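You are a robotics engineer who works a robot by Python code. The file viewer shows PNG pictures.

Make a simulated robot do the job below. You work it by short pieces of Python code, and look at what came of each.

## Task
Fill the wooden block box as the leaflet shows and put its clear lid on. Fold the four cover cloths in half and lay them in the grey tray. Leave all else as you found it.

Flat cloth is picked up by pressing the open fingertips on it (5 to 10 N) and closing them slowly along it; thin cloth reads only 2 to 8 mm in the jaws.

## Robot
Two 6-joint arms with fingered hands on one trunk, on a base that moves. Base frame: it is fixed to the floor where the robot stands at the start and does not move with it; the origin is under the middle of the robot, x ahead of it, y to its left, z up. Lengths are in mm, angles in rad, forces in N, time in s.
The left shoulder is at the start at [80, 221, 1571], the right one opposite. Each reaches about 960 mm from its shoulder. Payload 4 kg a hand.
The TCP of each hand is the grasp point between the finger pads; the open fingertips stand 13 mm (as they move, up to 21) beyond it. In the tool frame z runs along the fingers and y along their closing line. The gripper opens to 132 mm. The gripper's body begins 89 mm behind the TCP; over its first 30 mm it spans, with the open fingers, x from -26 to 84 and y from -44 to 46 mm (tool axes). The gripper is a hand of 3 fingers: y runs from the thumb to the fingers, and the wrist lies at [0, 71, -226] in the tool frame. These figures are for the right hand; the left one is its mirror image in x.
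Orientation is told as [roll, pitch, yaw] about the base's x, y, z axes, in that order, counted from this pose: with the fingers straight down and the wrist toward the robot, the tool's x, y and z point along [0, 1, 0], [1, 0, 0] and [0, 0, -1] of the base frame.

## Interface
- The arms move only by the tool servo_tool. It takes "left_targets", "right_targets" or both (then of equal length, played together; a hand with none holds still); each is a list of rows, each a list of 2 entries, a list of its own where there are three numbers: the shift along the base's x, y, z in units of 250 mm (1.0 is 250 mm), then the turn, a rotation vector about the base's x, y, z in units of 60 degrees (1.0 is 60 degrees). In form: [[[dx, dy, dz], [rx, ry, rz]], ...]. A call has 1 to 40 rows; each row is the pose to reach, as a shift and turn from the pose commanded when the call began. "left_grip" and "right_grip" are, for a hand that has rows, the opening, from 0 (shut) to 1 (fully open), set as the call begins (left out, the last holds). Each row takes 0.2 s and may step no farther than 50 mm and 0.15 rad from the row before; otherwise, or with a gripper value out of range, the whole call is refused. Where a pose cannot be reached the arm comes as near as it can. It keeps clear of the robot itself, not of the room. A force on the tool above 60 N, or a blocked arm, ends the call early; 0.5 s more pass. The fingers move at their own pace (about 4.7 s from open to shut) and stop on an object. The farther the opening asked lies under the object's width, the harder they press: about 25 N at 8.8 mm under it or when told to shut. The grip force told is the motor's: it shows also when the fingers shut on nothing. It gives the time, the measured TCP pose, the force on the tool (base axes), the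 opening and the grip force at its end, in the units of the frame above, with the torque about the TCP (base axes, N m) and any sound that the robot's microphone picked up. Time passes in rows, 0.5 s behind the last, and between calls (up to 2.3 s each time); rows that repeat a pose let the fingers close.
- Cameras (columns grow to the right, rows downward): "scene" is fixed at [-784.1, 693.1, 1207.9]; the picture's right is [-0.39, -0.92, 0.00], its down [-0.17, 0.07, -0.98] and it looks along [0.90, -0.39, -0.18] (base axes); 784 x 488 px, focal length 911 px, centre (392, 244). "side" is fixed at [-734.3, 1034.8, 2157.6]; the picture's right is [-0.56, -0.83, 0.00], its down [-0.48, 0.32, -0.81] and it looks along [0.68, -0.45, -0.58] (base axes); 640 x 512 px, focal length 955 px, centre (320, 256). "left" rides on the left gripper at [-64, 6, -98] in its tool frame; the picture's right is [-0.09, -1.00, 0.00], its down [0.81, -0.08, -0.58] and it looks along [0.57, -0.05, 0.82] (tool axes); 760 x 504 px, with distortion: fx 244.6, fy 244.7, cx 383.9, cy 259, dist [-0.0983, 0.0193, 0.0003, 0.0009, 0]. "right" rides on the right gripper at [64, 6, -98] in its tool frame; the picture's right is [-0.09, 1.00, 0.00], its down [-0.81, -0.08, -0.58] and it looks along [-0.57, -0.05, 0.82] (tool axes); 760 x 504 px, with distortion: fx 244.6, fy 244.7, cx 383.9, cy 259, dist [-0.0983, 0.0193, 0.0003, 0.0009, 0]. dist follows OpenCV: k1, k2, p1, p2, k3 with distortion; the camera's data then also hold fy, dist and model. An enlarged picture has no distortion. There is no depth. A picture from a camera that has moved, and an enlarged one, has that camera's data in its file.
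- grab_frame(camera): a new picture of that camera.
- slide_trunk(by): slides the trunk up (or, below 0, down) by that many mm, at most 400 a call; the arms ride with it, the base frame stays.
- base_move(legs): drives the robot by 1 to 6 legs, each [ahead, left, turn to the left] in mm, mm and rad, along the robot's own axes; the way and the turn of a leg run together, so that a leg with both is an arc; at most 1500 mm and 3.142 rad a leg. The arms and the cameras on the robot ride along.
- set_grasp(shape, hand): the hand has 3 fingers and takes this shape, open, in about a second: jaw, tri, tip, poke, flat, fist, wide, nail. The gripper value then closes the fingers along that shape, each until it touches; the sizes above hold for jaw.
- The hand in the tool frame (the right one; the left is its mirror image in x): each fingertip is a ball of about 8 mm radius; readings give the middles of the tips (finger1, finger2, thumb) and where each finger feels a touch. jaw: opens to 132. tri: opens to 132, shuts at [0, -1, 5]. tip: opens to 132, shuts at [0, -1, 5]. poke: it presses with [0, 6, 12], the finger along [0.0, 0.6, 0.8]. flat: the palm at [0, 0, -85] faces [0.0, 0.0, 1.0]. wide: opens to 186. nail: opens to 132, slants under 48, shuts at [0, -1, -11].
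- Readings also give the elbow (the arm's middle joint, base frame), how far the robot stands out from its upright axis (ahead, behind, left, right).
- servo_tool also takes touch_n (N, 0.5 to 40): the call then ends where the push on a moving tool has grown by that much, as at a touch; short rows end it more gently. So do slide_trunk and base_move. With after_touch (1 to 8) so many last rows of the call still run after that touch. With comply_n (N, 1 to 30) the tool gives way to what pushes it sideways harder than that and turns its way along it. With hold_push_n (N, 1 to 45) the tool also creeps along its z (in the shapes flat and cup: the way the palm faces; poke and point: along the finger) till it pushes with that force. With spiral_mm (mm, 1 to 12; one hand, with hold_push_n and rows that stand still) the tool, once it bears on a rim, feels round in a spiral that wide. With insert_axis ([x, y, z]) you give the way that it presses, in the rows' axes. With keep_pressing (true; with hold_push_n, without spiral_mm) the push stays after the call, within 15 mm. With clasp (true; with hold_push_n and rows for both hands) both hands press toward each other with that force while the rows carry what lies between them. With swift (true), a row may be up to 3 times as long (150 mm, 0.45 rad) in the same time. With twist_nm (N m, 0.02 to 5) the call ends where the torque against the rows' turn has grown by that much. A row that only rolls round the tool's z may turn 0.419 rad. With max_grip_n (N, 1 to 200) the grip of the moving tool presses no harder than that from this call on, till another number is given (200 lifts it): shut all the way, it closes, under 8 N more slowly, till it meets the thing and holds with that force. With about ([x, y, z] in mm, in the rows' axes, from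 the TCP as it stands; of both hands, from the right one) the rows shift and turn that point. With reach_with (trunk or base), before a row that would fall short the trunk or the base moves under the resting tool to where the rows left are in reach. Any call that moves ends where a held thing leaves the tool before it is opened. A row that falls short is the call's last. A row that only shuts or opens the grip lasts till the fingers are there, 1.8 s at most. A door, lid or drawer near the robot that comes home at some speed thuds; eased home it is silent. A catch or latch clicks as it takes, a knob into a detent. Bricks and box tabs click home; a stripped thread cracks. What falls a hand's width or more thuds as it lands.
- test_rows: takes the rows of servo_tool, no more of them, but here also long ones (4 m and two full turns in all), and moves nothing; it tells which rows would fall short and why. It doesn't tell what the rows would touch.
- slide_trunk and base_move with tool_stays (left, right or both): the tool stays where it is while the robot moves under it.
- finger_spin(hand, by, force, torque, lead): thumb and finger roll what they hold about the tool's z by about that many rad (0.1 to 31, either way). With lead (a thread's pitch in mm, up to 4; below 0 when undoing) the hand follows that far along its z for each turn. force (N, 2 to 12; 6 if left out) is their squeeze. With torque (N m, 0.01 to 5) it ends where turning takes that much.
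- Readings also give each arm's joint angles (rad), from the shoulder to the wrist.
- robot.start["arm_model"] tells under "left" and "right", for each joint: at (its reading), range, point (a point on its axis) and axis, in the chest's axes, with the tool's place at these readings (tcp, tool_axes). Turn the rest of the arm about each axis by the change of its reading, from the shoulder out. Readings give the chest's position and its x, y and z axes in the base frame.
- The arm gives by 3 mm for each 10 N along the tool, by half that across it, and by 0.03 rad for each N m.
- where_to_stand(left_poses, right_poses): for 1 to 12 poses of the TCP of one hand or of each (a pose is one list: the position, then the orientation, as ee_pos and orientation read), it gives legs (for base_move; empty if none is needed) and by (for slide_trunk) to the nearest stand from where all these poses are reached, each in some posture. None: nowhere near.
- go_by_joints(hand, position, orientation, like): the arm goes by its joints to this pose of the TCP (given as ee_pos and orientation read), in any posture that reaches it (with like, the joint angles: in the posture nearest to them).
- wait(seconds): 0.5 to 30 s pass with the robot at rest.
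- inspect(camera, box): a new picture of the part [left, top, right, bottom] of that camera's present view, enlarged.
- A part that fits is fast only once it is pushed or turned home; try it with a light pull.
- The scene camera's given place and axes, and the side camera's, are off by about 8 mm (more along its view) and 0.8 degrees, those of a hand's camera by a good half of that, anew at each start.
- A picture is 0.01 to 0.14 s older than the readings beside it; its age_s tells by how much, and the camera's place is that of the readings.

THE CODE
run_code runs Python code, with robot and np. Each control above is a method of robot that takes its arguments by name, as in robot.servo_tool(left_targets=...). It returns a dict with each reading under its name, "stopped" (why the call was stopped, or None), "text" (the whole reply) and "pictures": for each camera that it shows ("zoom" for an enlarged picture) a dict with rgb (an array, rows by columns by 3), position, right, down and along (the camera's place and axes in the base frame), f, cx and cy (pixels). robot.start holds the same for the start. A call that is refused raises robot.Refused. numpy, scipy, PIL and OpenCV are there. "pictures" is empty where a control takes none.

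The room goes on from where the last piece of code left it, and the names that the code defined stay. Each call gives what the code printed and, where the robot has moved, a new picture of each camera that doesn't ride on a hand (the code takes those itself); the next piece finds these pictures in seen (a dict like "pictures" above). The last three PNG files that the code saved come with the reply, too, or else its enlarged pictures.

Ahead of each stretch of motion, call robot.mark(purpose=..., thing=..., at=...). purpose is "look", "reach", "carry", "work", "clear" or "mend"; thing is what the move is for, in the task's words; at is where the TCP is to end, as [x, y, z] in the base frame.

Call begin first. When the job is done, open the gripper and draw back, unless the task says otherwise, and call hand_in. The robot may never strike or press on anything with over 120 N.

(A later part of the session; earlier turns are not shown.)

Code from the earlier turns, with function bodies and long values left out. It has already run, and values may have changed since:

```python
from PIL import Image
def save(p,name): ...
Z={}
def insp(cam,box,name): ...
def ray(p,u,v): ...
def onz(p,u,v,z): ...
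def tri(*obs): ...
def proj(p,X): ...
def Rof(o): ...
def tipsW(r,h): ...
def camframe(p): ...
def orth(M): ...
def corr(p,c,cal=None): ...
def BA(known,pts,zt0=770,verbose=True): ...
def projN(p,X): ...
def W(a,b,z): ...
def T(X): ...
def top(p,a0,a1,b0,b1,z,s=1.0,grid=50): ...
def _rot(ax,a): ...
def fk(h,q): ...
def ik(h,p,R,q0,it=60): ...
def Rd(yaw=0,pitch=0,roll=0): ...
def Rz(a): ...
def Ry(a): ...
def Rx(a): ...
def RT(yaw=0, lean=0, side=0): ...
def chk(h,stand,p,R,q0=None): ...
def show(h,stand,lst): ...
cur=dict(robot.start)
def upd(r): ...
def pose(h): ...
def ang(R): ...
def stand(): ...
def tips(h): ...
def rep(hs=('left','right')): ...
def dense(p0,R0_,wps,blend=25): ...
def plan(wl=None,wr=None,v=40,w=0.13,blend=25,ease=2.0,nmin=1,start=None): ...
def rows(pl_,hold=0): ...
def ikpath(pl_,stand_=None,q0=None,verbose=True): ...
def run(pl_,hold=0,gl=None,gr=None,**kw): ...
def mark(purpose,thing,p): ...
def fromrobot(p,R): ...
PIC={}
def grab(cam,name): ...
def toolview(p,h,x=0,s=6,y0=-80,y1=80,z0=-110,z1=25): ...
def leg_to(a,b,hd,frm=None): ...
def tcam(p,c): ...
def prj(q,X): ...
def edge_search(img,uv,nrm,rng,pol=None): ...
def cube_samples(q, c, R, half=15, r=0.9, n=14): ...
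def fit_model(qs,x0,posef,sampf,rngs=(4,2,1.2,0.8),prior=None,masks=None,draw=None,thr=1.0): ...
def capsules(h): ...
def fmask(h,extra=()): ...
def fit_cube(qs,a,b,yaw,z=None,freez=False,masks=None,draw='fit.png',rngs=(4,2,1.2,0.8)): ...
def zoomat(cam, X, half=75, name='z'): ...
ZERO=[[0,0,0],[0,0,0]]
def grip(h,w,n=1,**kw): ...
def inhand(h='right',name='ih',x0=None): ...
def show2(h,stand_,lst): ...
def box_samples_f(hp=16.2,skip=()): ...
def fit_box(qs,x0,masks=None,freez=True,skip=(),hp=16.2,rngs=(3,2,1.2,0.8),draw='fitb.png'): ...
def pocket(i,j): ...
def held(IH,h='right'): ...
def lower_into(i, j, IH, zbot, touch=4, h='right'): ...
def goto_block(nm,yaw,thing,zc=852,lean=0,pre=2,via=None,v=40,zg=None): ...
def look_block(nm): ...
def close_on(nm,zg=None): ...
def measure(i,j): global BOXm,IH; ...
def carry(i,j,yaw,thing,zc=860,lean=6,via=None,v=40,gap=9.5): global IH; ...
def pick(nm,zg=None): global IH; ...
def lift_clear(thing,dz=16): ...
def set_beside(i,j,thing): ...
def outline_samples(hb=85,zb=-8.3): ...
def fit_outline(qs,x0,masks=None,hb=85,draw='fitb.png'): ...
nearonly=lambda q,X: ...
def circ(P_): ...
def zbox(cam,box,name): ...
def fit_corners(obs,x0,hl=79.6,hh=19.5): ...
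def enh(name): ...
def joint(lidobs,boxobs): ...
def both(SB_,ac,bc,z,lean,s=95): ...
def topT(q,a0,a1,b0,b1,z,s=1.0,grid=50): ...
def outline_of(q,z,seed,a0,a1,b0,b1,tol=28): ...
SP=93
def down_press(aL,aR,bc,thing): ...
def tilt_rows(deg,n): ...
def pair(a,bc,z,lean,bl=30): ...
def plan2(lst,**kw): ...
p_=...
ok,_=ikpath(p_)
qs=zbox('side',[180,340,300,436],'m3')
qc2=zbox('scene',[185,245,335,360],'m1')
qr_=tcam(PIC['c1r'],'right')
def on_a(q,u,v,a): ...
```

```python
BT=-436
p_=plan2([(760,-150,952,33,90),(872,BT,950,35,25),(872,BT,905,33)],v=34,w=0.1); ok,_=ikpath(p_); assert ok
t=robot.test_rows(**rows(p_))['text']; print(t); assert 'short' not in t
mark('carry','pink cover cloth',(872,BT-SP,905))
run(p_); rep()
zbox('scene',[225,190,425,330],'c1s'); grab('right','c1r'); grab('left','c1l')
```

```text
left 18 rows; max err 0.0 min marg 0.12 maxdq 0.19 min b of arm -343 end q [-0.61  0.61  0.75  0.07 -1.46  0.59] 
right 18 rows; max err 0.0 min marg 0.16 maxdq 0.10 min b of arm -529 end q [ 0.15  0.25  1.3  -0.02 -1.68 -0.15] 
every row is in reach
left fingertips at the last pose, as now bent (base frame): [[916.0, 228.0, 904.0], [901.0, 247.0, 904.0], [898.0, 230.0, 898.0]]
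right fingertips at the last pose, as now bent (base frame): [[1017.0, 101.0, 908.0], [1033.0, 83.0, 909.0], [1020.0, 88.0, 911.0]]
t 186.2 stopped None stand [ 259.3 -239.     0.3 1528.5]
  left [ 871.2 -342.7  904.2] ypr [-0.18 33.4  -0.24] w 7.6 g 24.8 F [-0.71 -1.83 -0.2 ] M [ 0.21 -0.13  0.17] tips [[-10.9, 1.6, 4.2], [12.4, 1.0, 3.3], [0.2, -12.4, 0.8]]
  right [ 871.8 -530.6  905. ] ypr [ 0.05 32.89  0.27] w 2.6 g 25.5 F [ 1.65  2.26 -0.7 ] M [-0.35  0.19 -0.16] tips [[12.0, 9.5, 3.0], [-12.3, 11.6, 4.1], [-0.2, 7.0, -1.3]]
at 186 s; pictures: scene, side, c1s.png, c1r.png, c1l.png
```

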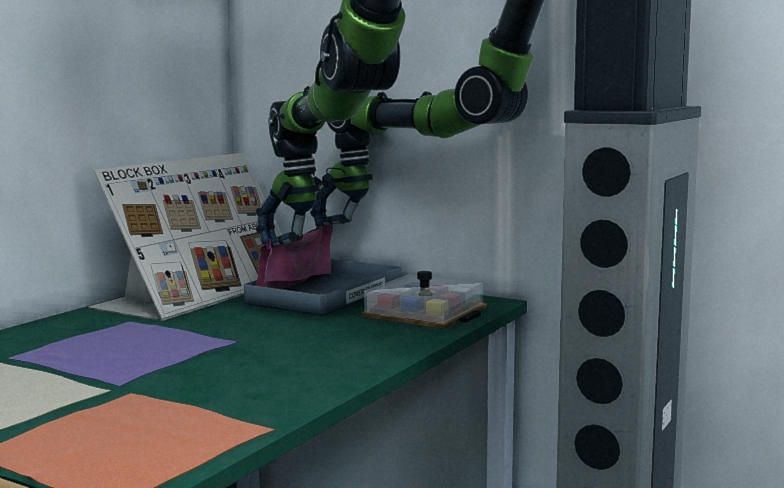

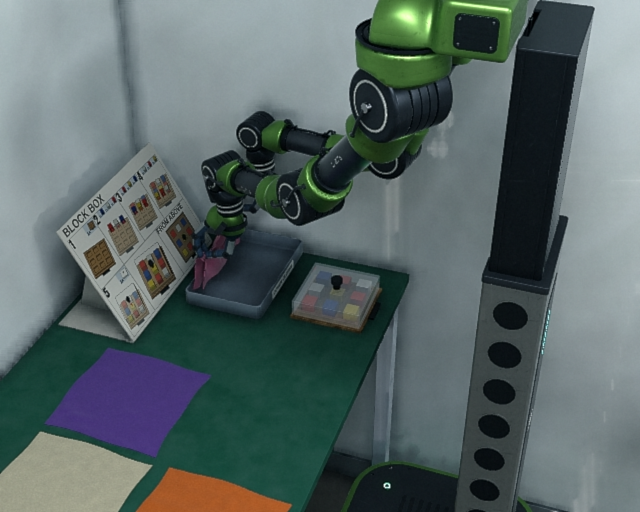

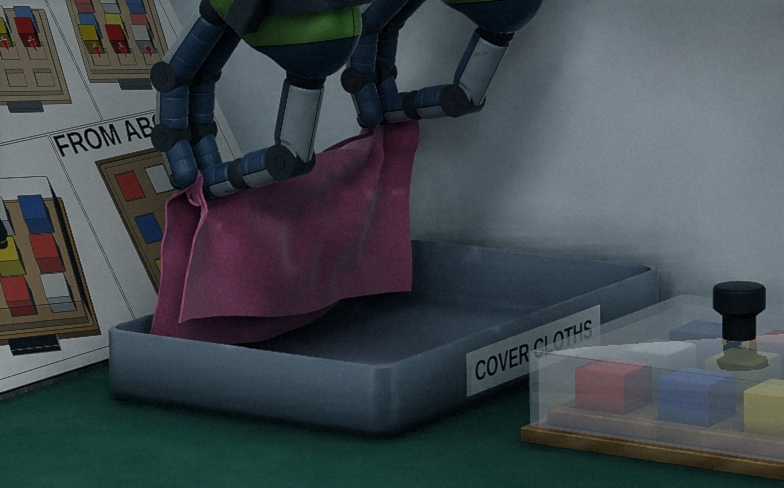

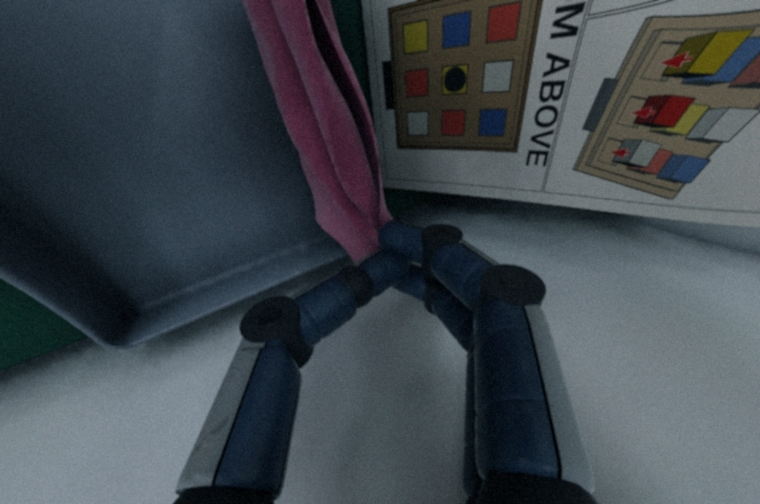

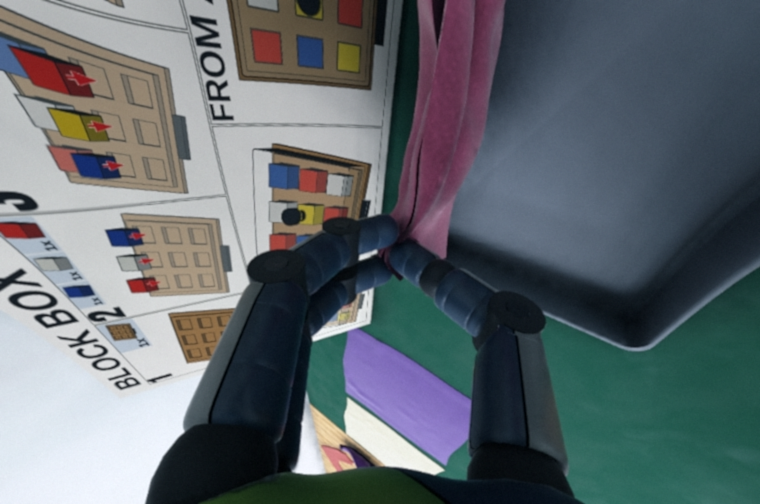

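```python
p_=plan2([(866,BT,890,31,10),(832,BT,856,26,25),(778,BT,824,18)],v=14,w=0.06); ok,_=ikpath(p_); assert ok
mark('carry','pink cover cloth',(778,BT-SP,824))
run(p_); rep()
zbox('scene',[235,225,415,330],'c1s'); zbox('side',[170,215,320,335],'m3'); grab('left','c1l')
```

```text
left 12 rows; max err 0.0 min marg 0.34 maxdq 0.06 min b of arm -343 end q [-0.65  0.68  0.38  0.23 -1.38  0.56] 
right 12 rows; max err 0.0 min marg 0.27 maxdq 0.03 min b of arm -531 end q [ 0.16  0.2   1.15 -0.06 -1.74 -0.16] 
t 189.9 stopped None stand [ 259.4 -238.9    0.3 1528.5]
  left [ 778.6 -343.4  824.8] ypr [-0.02 17.82  0.1 ] w 7.6 g 24.8 F [-0.39 -0.71 -0.1 ] M [ 0.07 -0.07  0.05] tips [[-10.9, 1.6, 4.2], [12.4, 1.0, 3.3], [0.2, -12.4, 0.8]]
  right [ 778.3 -527.5  824.6] ypr [ 0.06 18.11  0.02] w 2.6 g 25.1 F [ 1.07  0.96 -0.4 ] M [-0.18  0.17 -0.03] tips [[12.0, 9.5, 3.0], [-12.3, 11.6, 4.1], [-0.2, 7.0, -1.3]]
at 190 s; pictures: scene, side, c1s.png, m3.png, c1l.png
```

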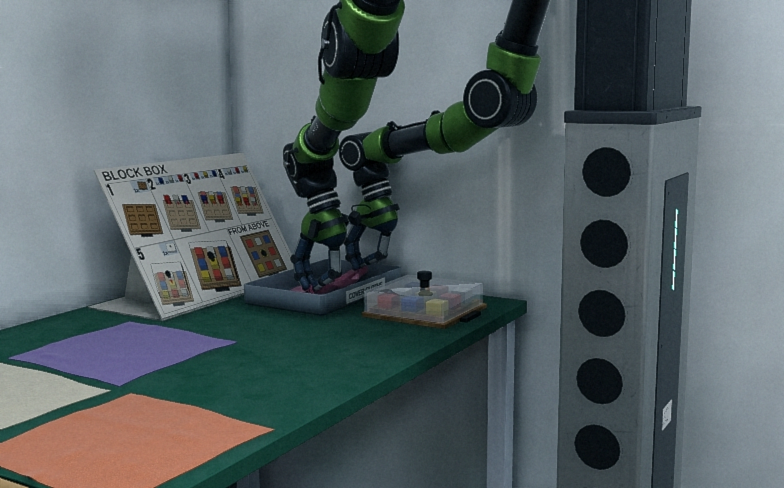

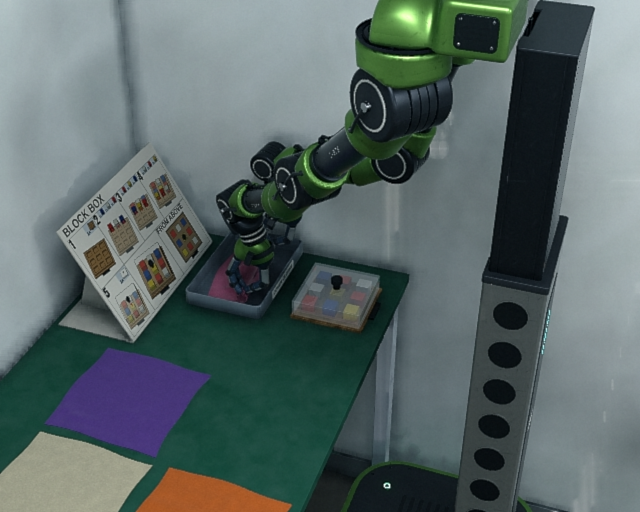

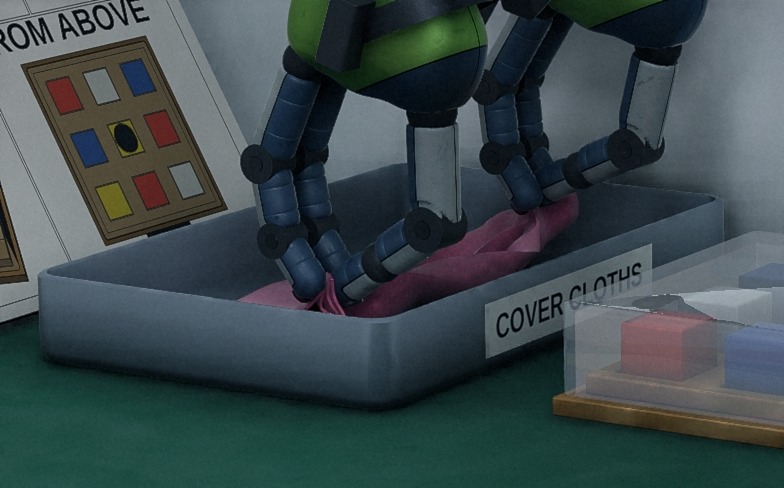

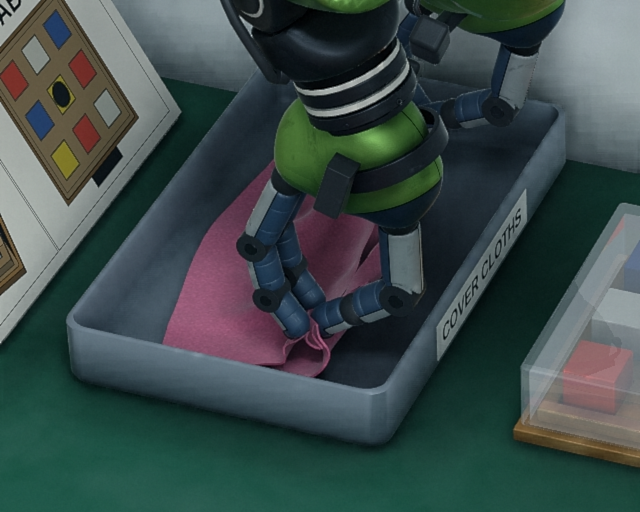

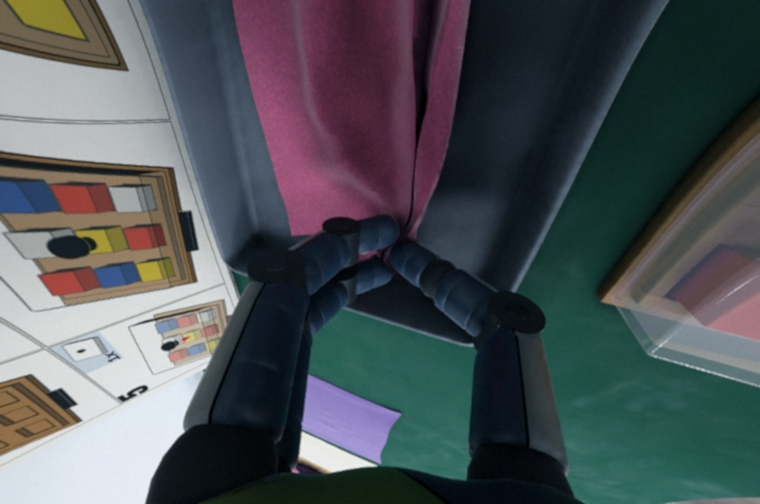

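```python
pL,RL_=pose('left'); pR,RR_=pose('right')
p_=plan2([(770,BT,850,21,12),(760,BT+6,900,28)],v=20,w=0.08)
p_['left']=[(pL,RL_)]*3+[(pL+[-1,0,2],RL_),(pL+[-2,0,4],RL_)]+p_['left'][1:]; p_['right']=[(pR,RR_)]*3+[(pR+[-1,0,2],RR_),(pR+[-2,0,4],RR_)]+p_['right'][1:]
ok,_=ikpath(p_); assert ok
mark('clear','pink cover cloth',(760,BT-SP+6,900))
run(p_,gl=40,gr=40); rep()
zbox('side',[170,215,320,335],'m3'); grab('left','c1l'); grab('right','c1r')
```

```text
left 10 rows; max err 0.0 min marg 0.32 maxdq 0.26 min b of arm -344 end q [-0.71  0.32  1.2   0.14 -1.69  0.71] 
right 10 rows; max err 0.0 min marg 0.18 maxdq 0.12 min b of arm -529 end q [ 0.17 -0.    1.62 -0.04 -1.83 -0.17] 
t 193.7 stopped None stand [ 259.4 -238.9    0.3 1528.5]
  left [ 759.4 -336.5  900.3] ypr [-0.03 28.02 -0.16] w 40.2 g 0.0 F [-1.16 -1.26 -0.5 ] M [ 0.12 -0.2   0.08] tips [[-12.8, 28.1, 4.6], [12.2, 28.5, 4.9], [-0.4, -28.6, 4.2]]
  right [ 759.3 -522.5  900. ] ypr [ 0.04 28.02 -0.23] w 39.7 g 0.1 F [ 1.27  1.92 -0.8 ] M [-0.32  0.15 -0.11] tips [[11.8, 27.2, 5.7], [-12.2, 28.0, 4.8], [0.5, -30.0, 3.8]]
at 194 s; pictures: scene, side, m3.png, c1l.png, c1r.png
```

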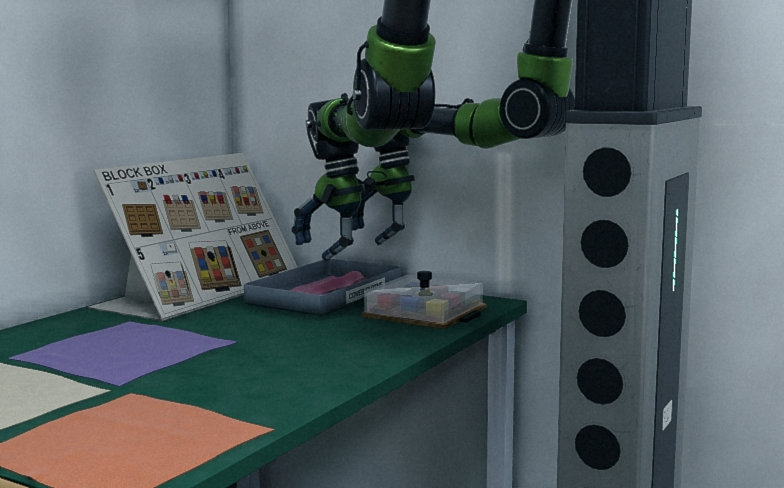

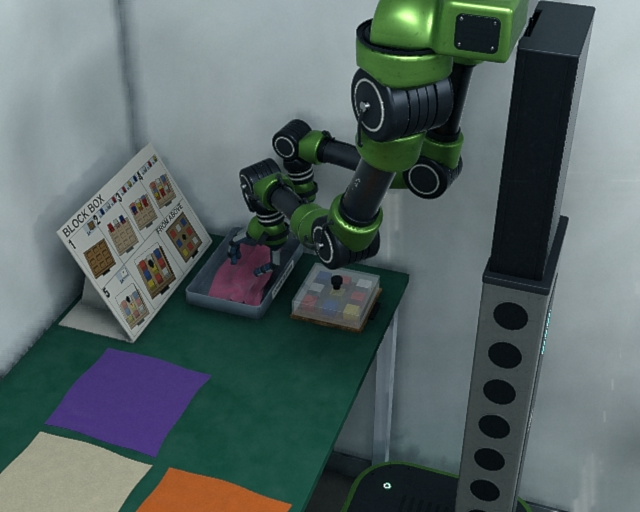

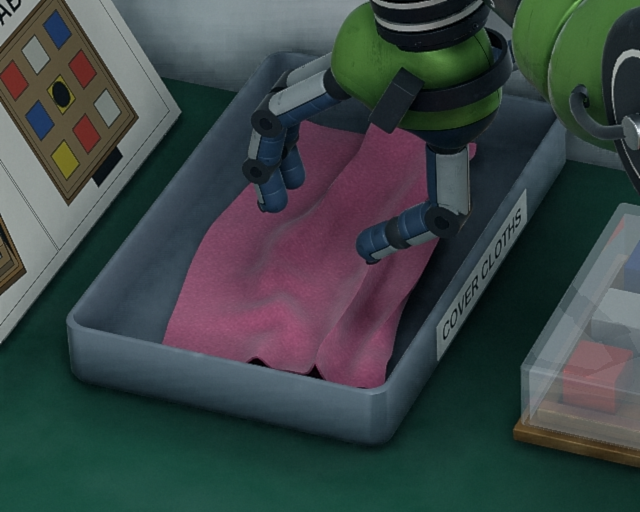

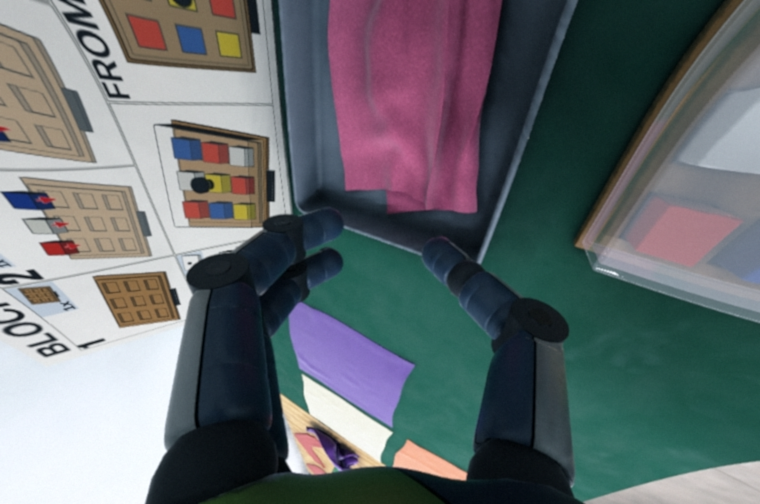

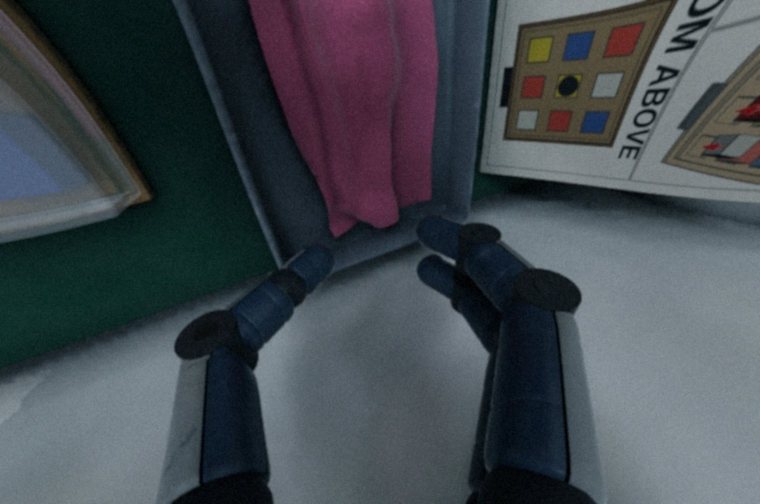

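```python
qL_=zbox('left',[260,0,580,260],'k1'); qR_=zbox('right',[200,0,520,280],'k2'); qS_=tcam(Z['m3'],'side')
Image.fromarray(np.vstack([np.hstack([topT(qL_,700,920,-600,-280,793,2.2,20),topT(qR_,700,920,-600,-280,793,2.2,20)]),np.hstack([topT(qS_,700,920,-600,-280,793,2.2,20),topT(zbox('scene',[240,250,410,320],'k3'),700,920,-600,-280,793,2.2,20)])])).save('t1.png')
enh('k2'); enh('k3'); Image.open('t1.png').save('t1.png')
```

```text
at 194 s; pictures: k2.png, k3.png, t1.png
```

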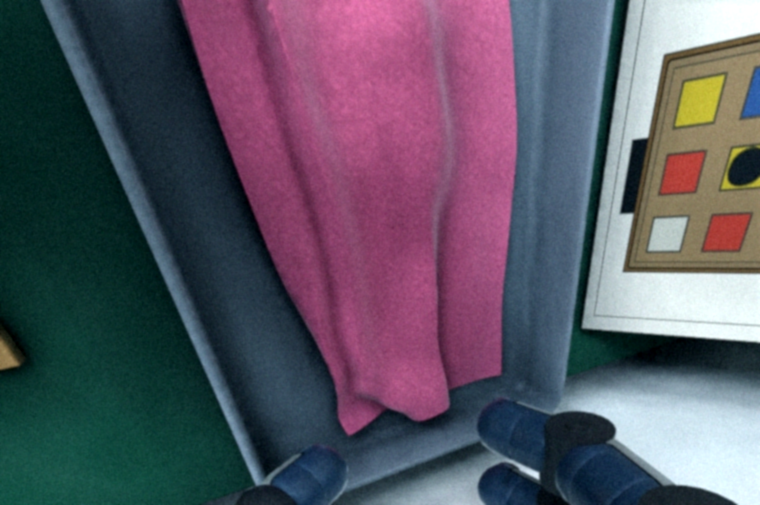

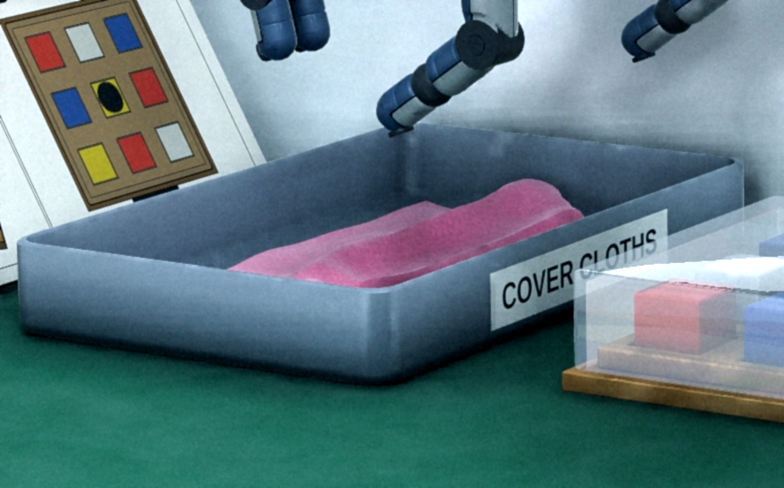

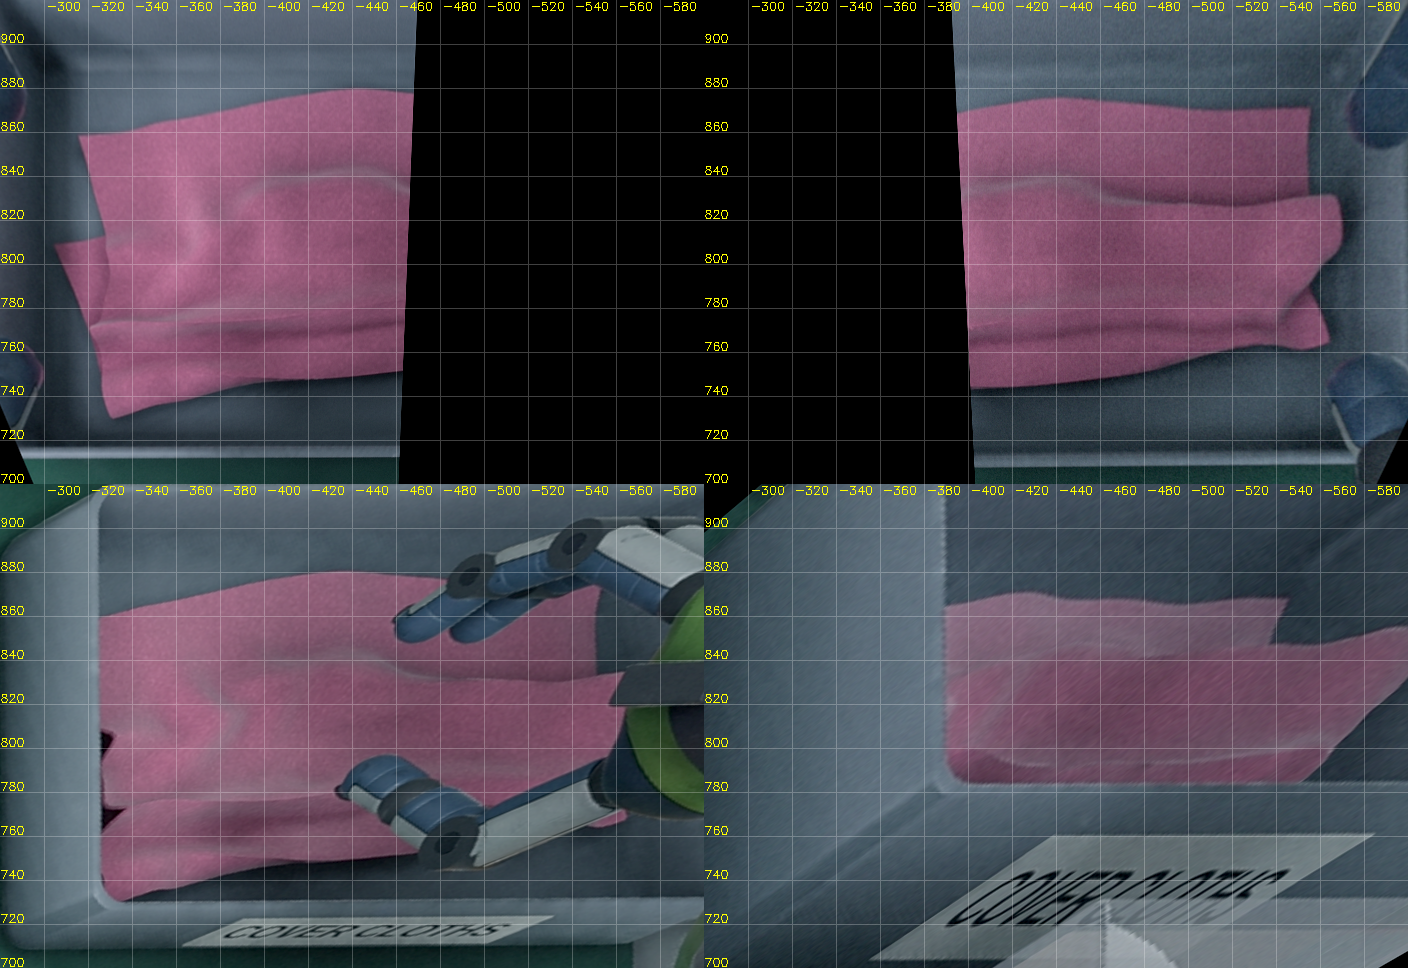

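```python
qk3=tcam(Z['k3'],'scene'); qk2=tcam(Z['k2'],'right'); qk1=tcam(Z['k1'],'left')
print('far R corner',tri((qk3,427,201),(qk2,501,375)),tri((qS_,306,122),(qk2,501,375)))
print('hump end',tri((qk3,528,179),(qk2,425,420)),tri((qS_,378,122),(qk2,440,414)))
print('fold tip',tri((qS_,476,146),(qk2,348,435)))
qS2=zbox('side',[200,235,290,307],'k4'); enh('k4'); zbox('left',[320,130,500,240],'k5'); enh('k5'); zbox('scene',[280,260,380,305],'k6'); enh('k6')
```

```text
far R corner (array([ 874.88, -557.63,  789.29]), [0.7, 0.7]) (array([ 875.17, -558.68,  787.22]), [0.5, 0.5])
hump end (array([ 813.16, -559.68,  805.68]), [6.0, 6.0]) (array([ 832.41, -575.04,  784.54]), [2.9, 2.9])
fold tip (array([ 766.16, -564.06,  791.66]), [1.3, 1.3])
at 194 s; pictures: k4.png, k5.png, k6.png
```

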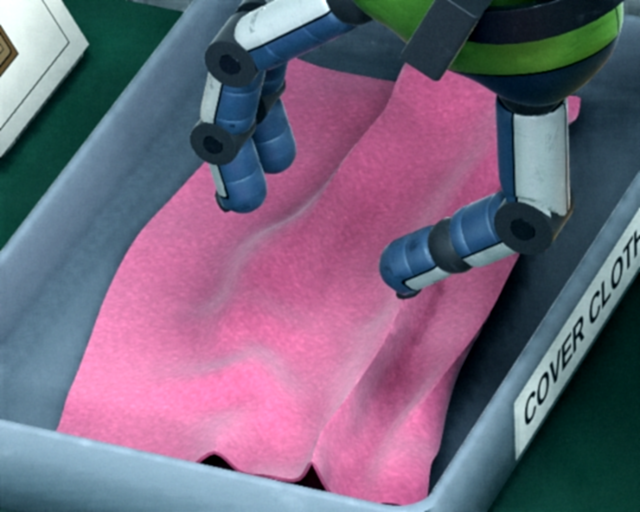

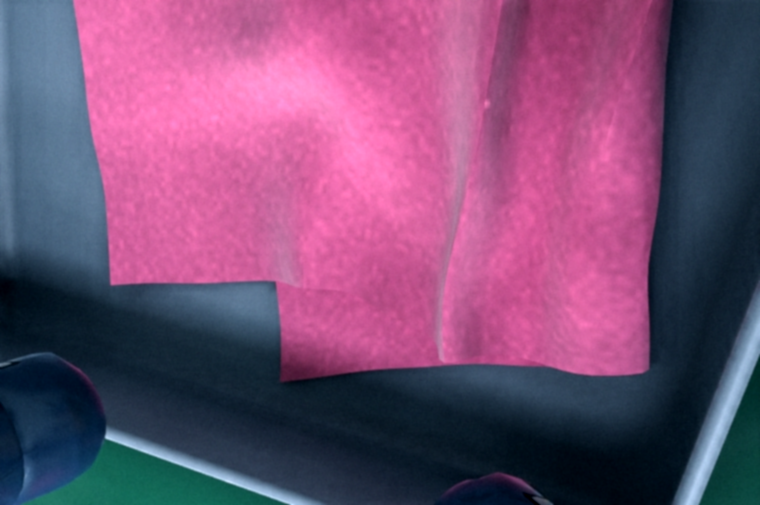

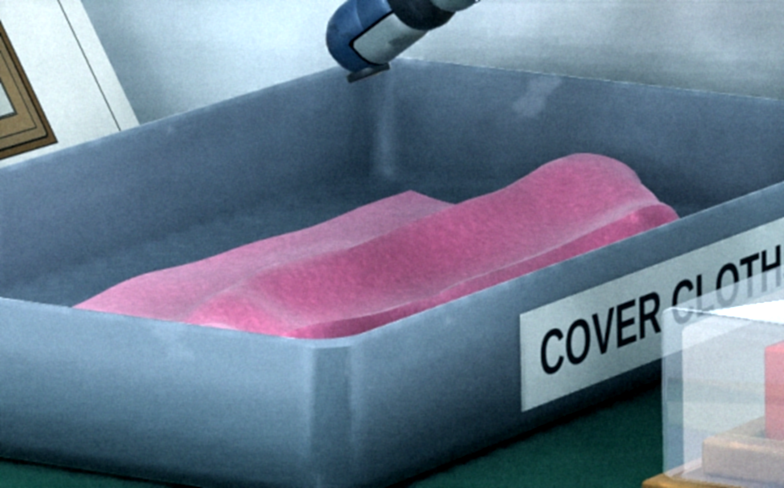

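```python
def RY(yaw,lean=0): return Rz(np.radians(yaw))@RT(0,lean)
p_=plan(wl=[((715,-130,915),RT(0,28),80),((640,170,925),RT(0,28))],wr=[((800,-460,895),Ry(-np.radians(14))@RT(40),50),((856,-421,862),RY(98.5,0.3))],v=40,w=0.12)
ok,Q=ikpath(p_); t=robot.test_rows(**rows(p_))['text']; print(t)
print(chk('right',(259.4,-239,0.3,1495),(856,-421,798),RY(98.5,0.3),Q['right'])[:3])
if ok and 'short' not in t:
    mark('mend','pink cover cloth',(856,-421,798))
    run(p_,gl=132,gr=66); upd(robot.slide_trunk(by=-33)); rep()
    qR_=zbox('right',[180,20,600,340],'k2'); enh('k2'); zbox('side',[190,225,310,321],'k4'); enh('k4')
    Image.fromarray(topT(qR_,740,910,-580,-290,788,3,20)).save('t1.png')
```

```text
left 17 rows; max err 0.0 min marg 0.12 maxdq 0.12 min b of arm -328 end q [ 0.63 -0.17  1.86 -0.13 -1.86 -0.66] 
right 17 rows; max err 0.0 min marg 0.12 maxdq 0.09 min b of arm -519 end q [-0.2   0.43  0.9  -0.7  -1.43 -1.37] 
every row is in reach
left fingertips at the last pose, as now bent (base frame): [[447.0, 520.0, 933.0], [433.0, 540.0, 933.0], [399.0, 500.0, 907.0]]
right fingertips at the last pose, as now bent (base frame): [[912.0, 175.0, 857.0], [929.0, 192.0, 857.0], [960.0, 142.0, 858.0]]
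(array([-0.2 ,  0.49,  0.  ,  0.71, -0.72, -1.33, -1.28]), np.float64(0.0009746540727364035), np.float64(0.6703881366200687))
t 199.7 stopped None stand [ 259.4 -238.9    0.3 1495.9]
  left [640.  169.7 892.1] ypr [-0.13 27.79  0.04] w 130.6 g 0.0 F [-0.88 -1.21 -0.6 ] M [ 0.11 -0.13  0.09] tips [[-12.0, 73.6, 5.4], [11.3, 73.4, 5.9], [-0.6, -74.5, 4.2]]
  right [ 855.9 -421.3  829.1] ypr [98.26 -0.06  0.4 ] w 64.9 g 0.1 F [ 0.13  0.52 -0.4 ] M [-0.09  0.03  0.01] tips [[12.1, 39.8, 5.2], [-12.5, 39.9, 4.3], [0.0, -42.3, 4.1]]
at 200 s; pictures: scene, side, k2.png, k4.png, t1.png
```

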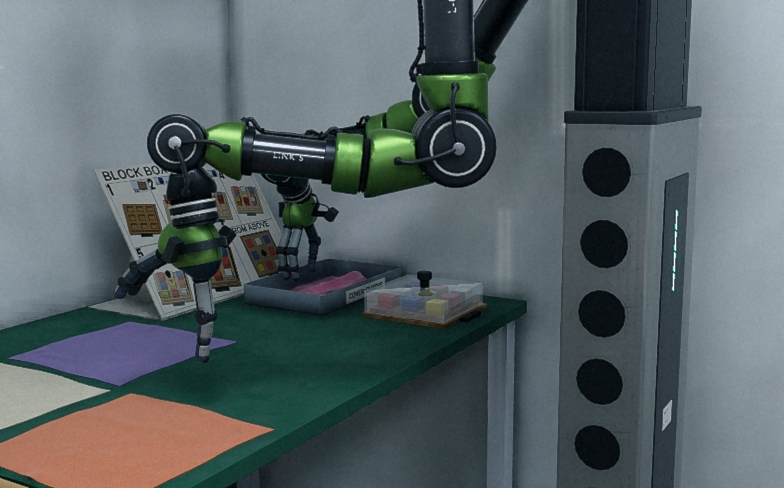

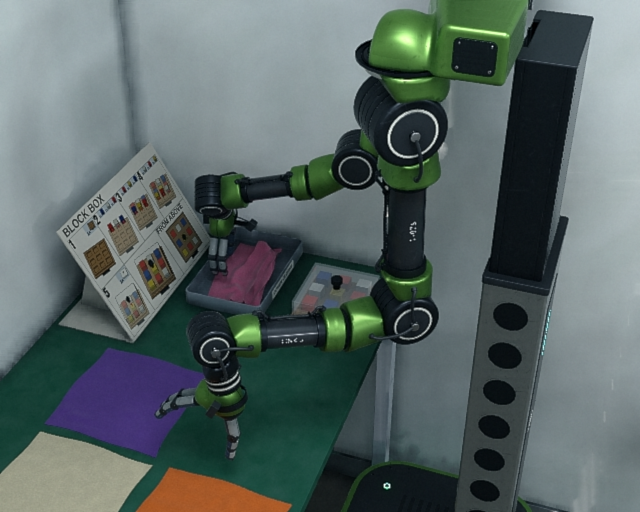

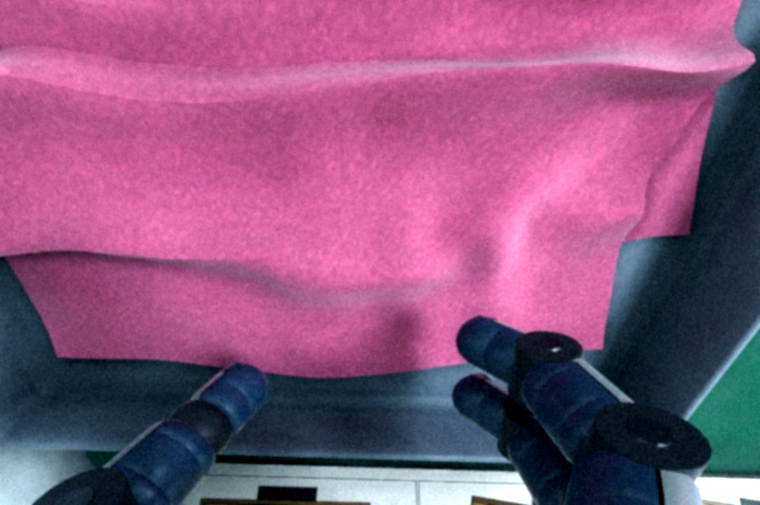

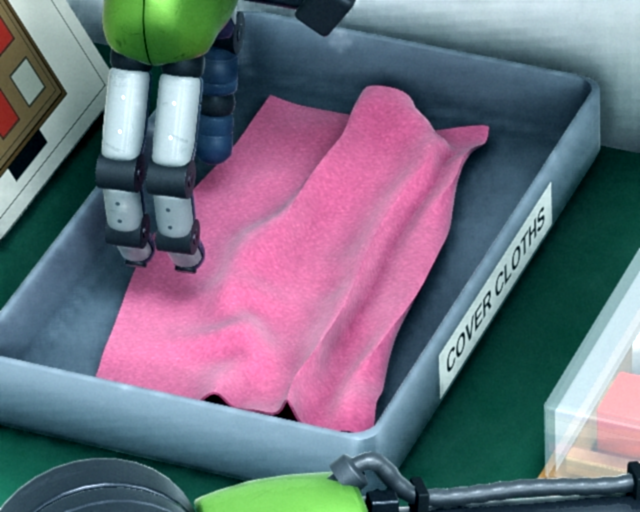

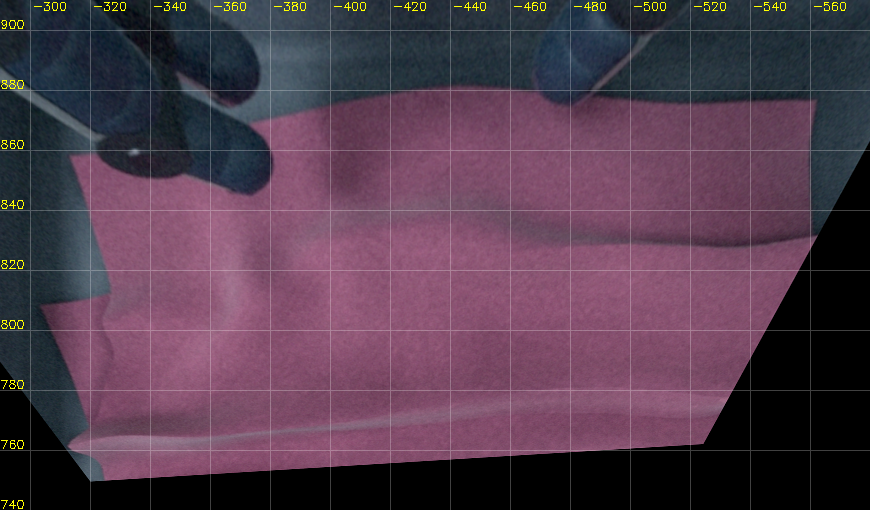

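```python
rep()
qs=zbox('side',[190,225,310,321],'zs'); enh('zs')
qc=zbox('scene',[235,225,415,330],'zc'); enh('zc')
pr=grab('right','r0')
```

```text
t 199.7 stopped None stand [ 259.4 -238.9    0.3 1495.9]
  left [640.  169.7 892.1] ypr [-0.13 27.79  0.04] w 130.6 g 0.0 F [-0.88 -1.21 -0.6 ] M [ 0.11 -0.13  0.09] tips [[-12.0, 73.6, 5.4], [11.3, 73.4, 5.9], [-0.6, -74.5, 4.2]]
  right [ 855.9 -421.3  829.1] ypr [98.26 -0.06  0.4 ] w 64.9 g 0.1 F [ 0.13  0.52 -0.4 ] M [-0.09  0.03  0.01] tips [[12.1, 39.8, 5.2], [-12.5, 39.9, 4.3], [0.0, -42.3, 4.1]]
at 200 s; pictures: zs.png, zc.png, r0.png
```

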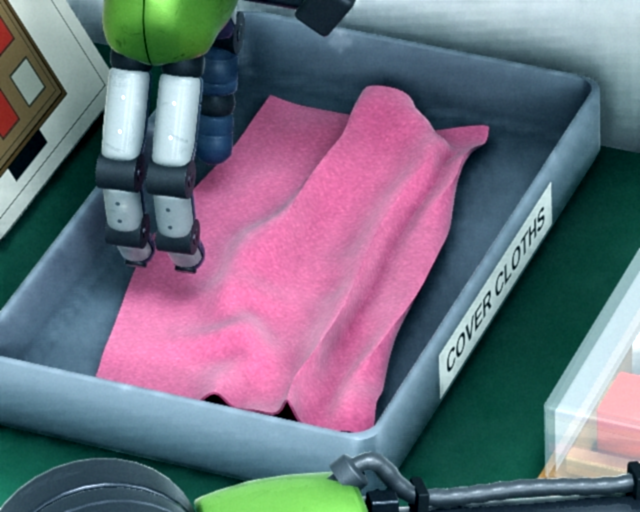

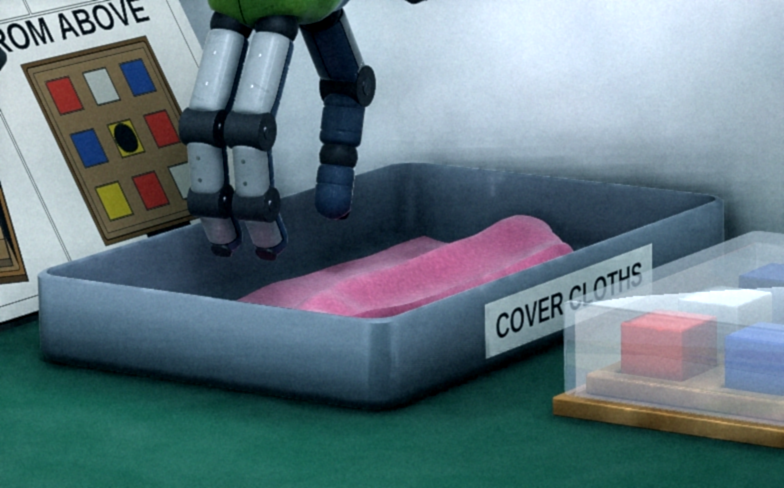

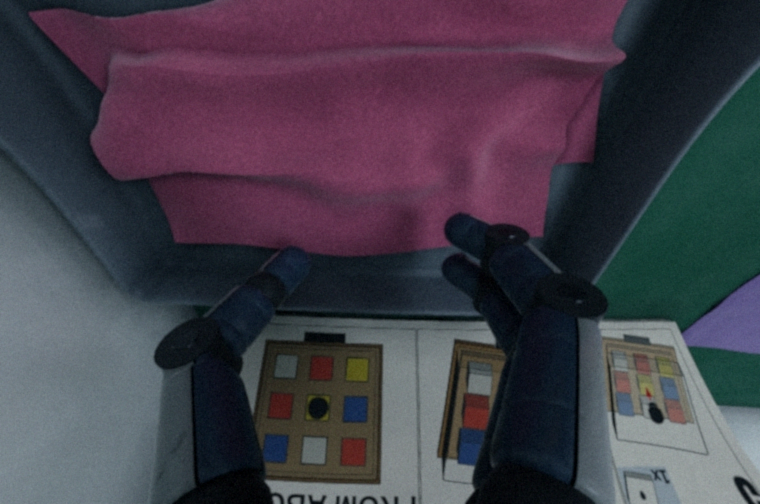

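```python
mark('mend','pink cover cloth',(856,-421,798))
p_=plan(wr=[((856,-421,802),RY(98.5,0.3))],v=14,w=0.06); ok,_=ikpath(p_); assert ok
run(p_); rep(['right'])
upd(robot.servo_tool(right_targets=[ZERO]*5,hold_push_n=8)); rep(['right']); print(cur.get('right_touch')); print(tips('right').round(1))
pr=grab('right','r1')
```

```text
right 4 rows; max err 0.0 min marg 0.59 maxdq 0.07 min b of arm -419 end q [-0.2   0.48  0.73 -0.71 -1.34 -1.29] 
t 200.9 stopped None stand [ 259.4 -238.9    0.3 1495.8]
  right [ 856.1 -421.3  801.6] ypr [98.66 -0.29  0.36] w 64.9 g 0.0 F [-0.07  0.42 -0.4 ] M [-0.08 -0.01  0.01] tips [[12.1, 39.8, 5.2], [-12.5, 39.9, 4.3], [0.0, -42.3, 4.1]]
t 202.3 stopped None stand [ 259.3 -239.     0.3 1495.8]
  right [ 857.1 -421.2  798.5] ypr [98.66 -0.16  0.27] w 65.0 g 0.0 F [-2.57  0.38  7.6 ] M [-0.11 -0.08  0.01] tips [[12.0, 41.2, 4.6], [-11.4, 41.3, 4.3], [0.0, -42.3, 4.1]]
[None, None, [1.3, -38.1, 15.3]]
[[ 839.1 -382.3  794.1]
 [ 862.2 -378.6  794.4]
 [ 863.5 -463.   794.2]]
at 202 s; pictures: scene, side, r1.png
```

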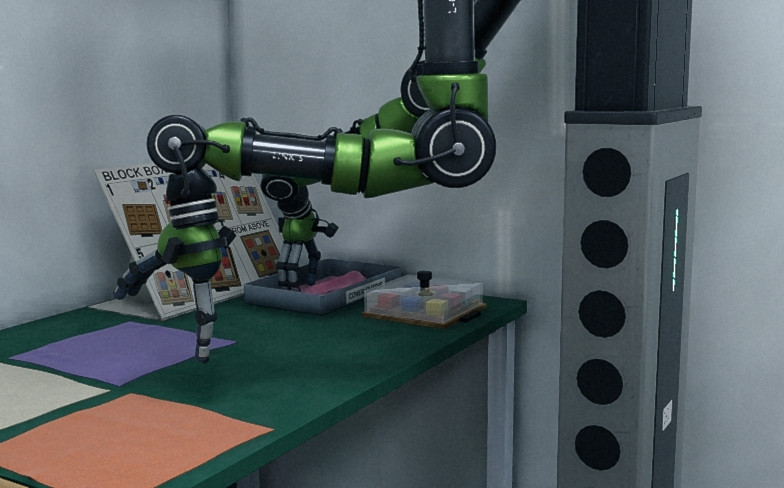

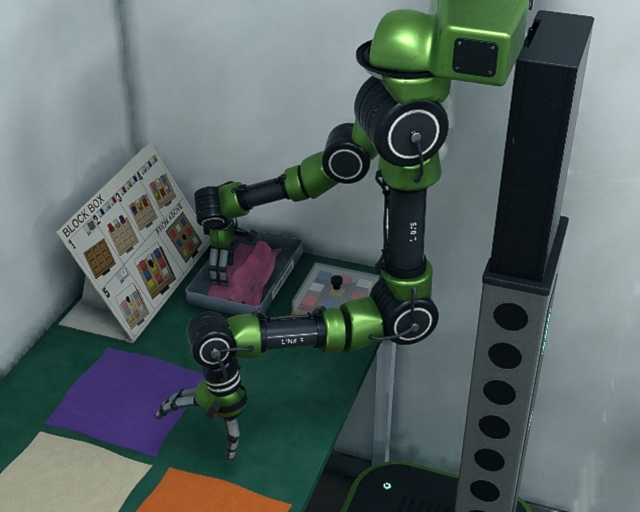

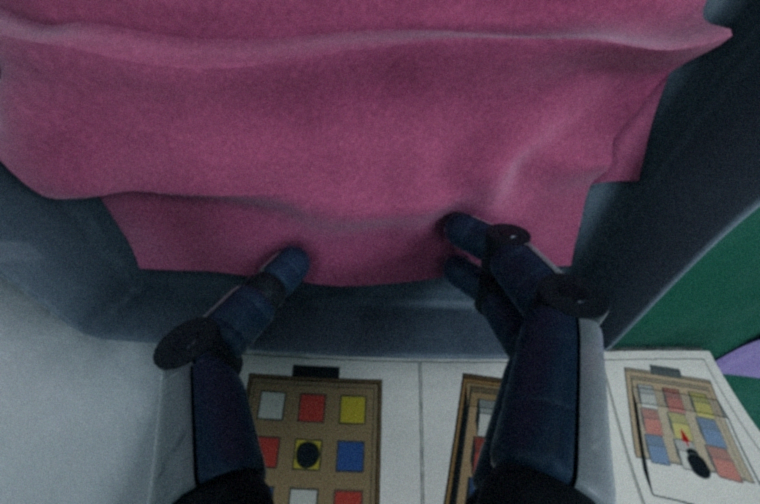

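```python
mark('mend','pink cover cloth',(856,-421,799))
upd(robot.servo_tool(right_targets=[ZERO]*12,right_grip=0.0,hold_push_n=8,max_grip_n=25)); rep(['right']); print(cur.get('right_touch')); print(tips('right').round(1))
pr=grab('right','r2')
qs=zbox('side',[190,225,310,321],'zs'); enh('zs')
qc=zbox('scene',[235,225,415,330],'zc'); enh('zc')
```

```text
t 206.7 stopped None stand [ 259.5 -239.     0.3 1495.9]
  right [ 857.2 -420.6  796.4] ypr [98.66 -0.15  0.21] w 10.0 g 25.1 F [-0.67  0.61  9.2 ] M [-0.07  0.1  -0.02] tips [[12.3, 3.8, 2.8], [-12.1, 7.6, 2.8], [0.7, -5.7, -0.6]]
[None, None, [1.3, -38.1, 15.3]]
[[ 844.4 -418.7  793.6]
 [ 868.  -411.3  793.6]
 [ 857.4 -426.4  797. ]]
at 207 s; pictures: scene, side, r2.png, zs.png, zc.png
```

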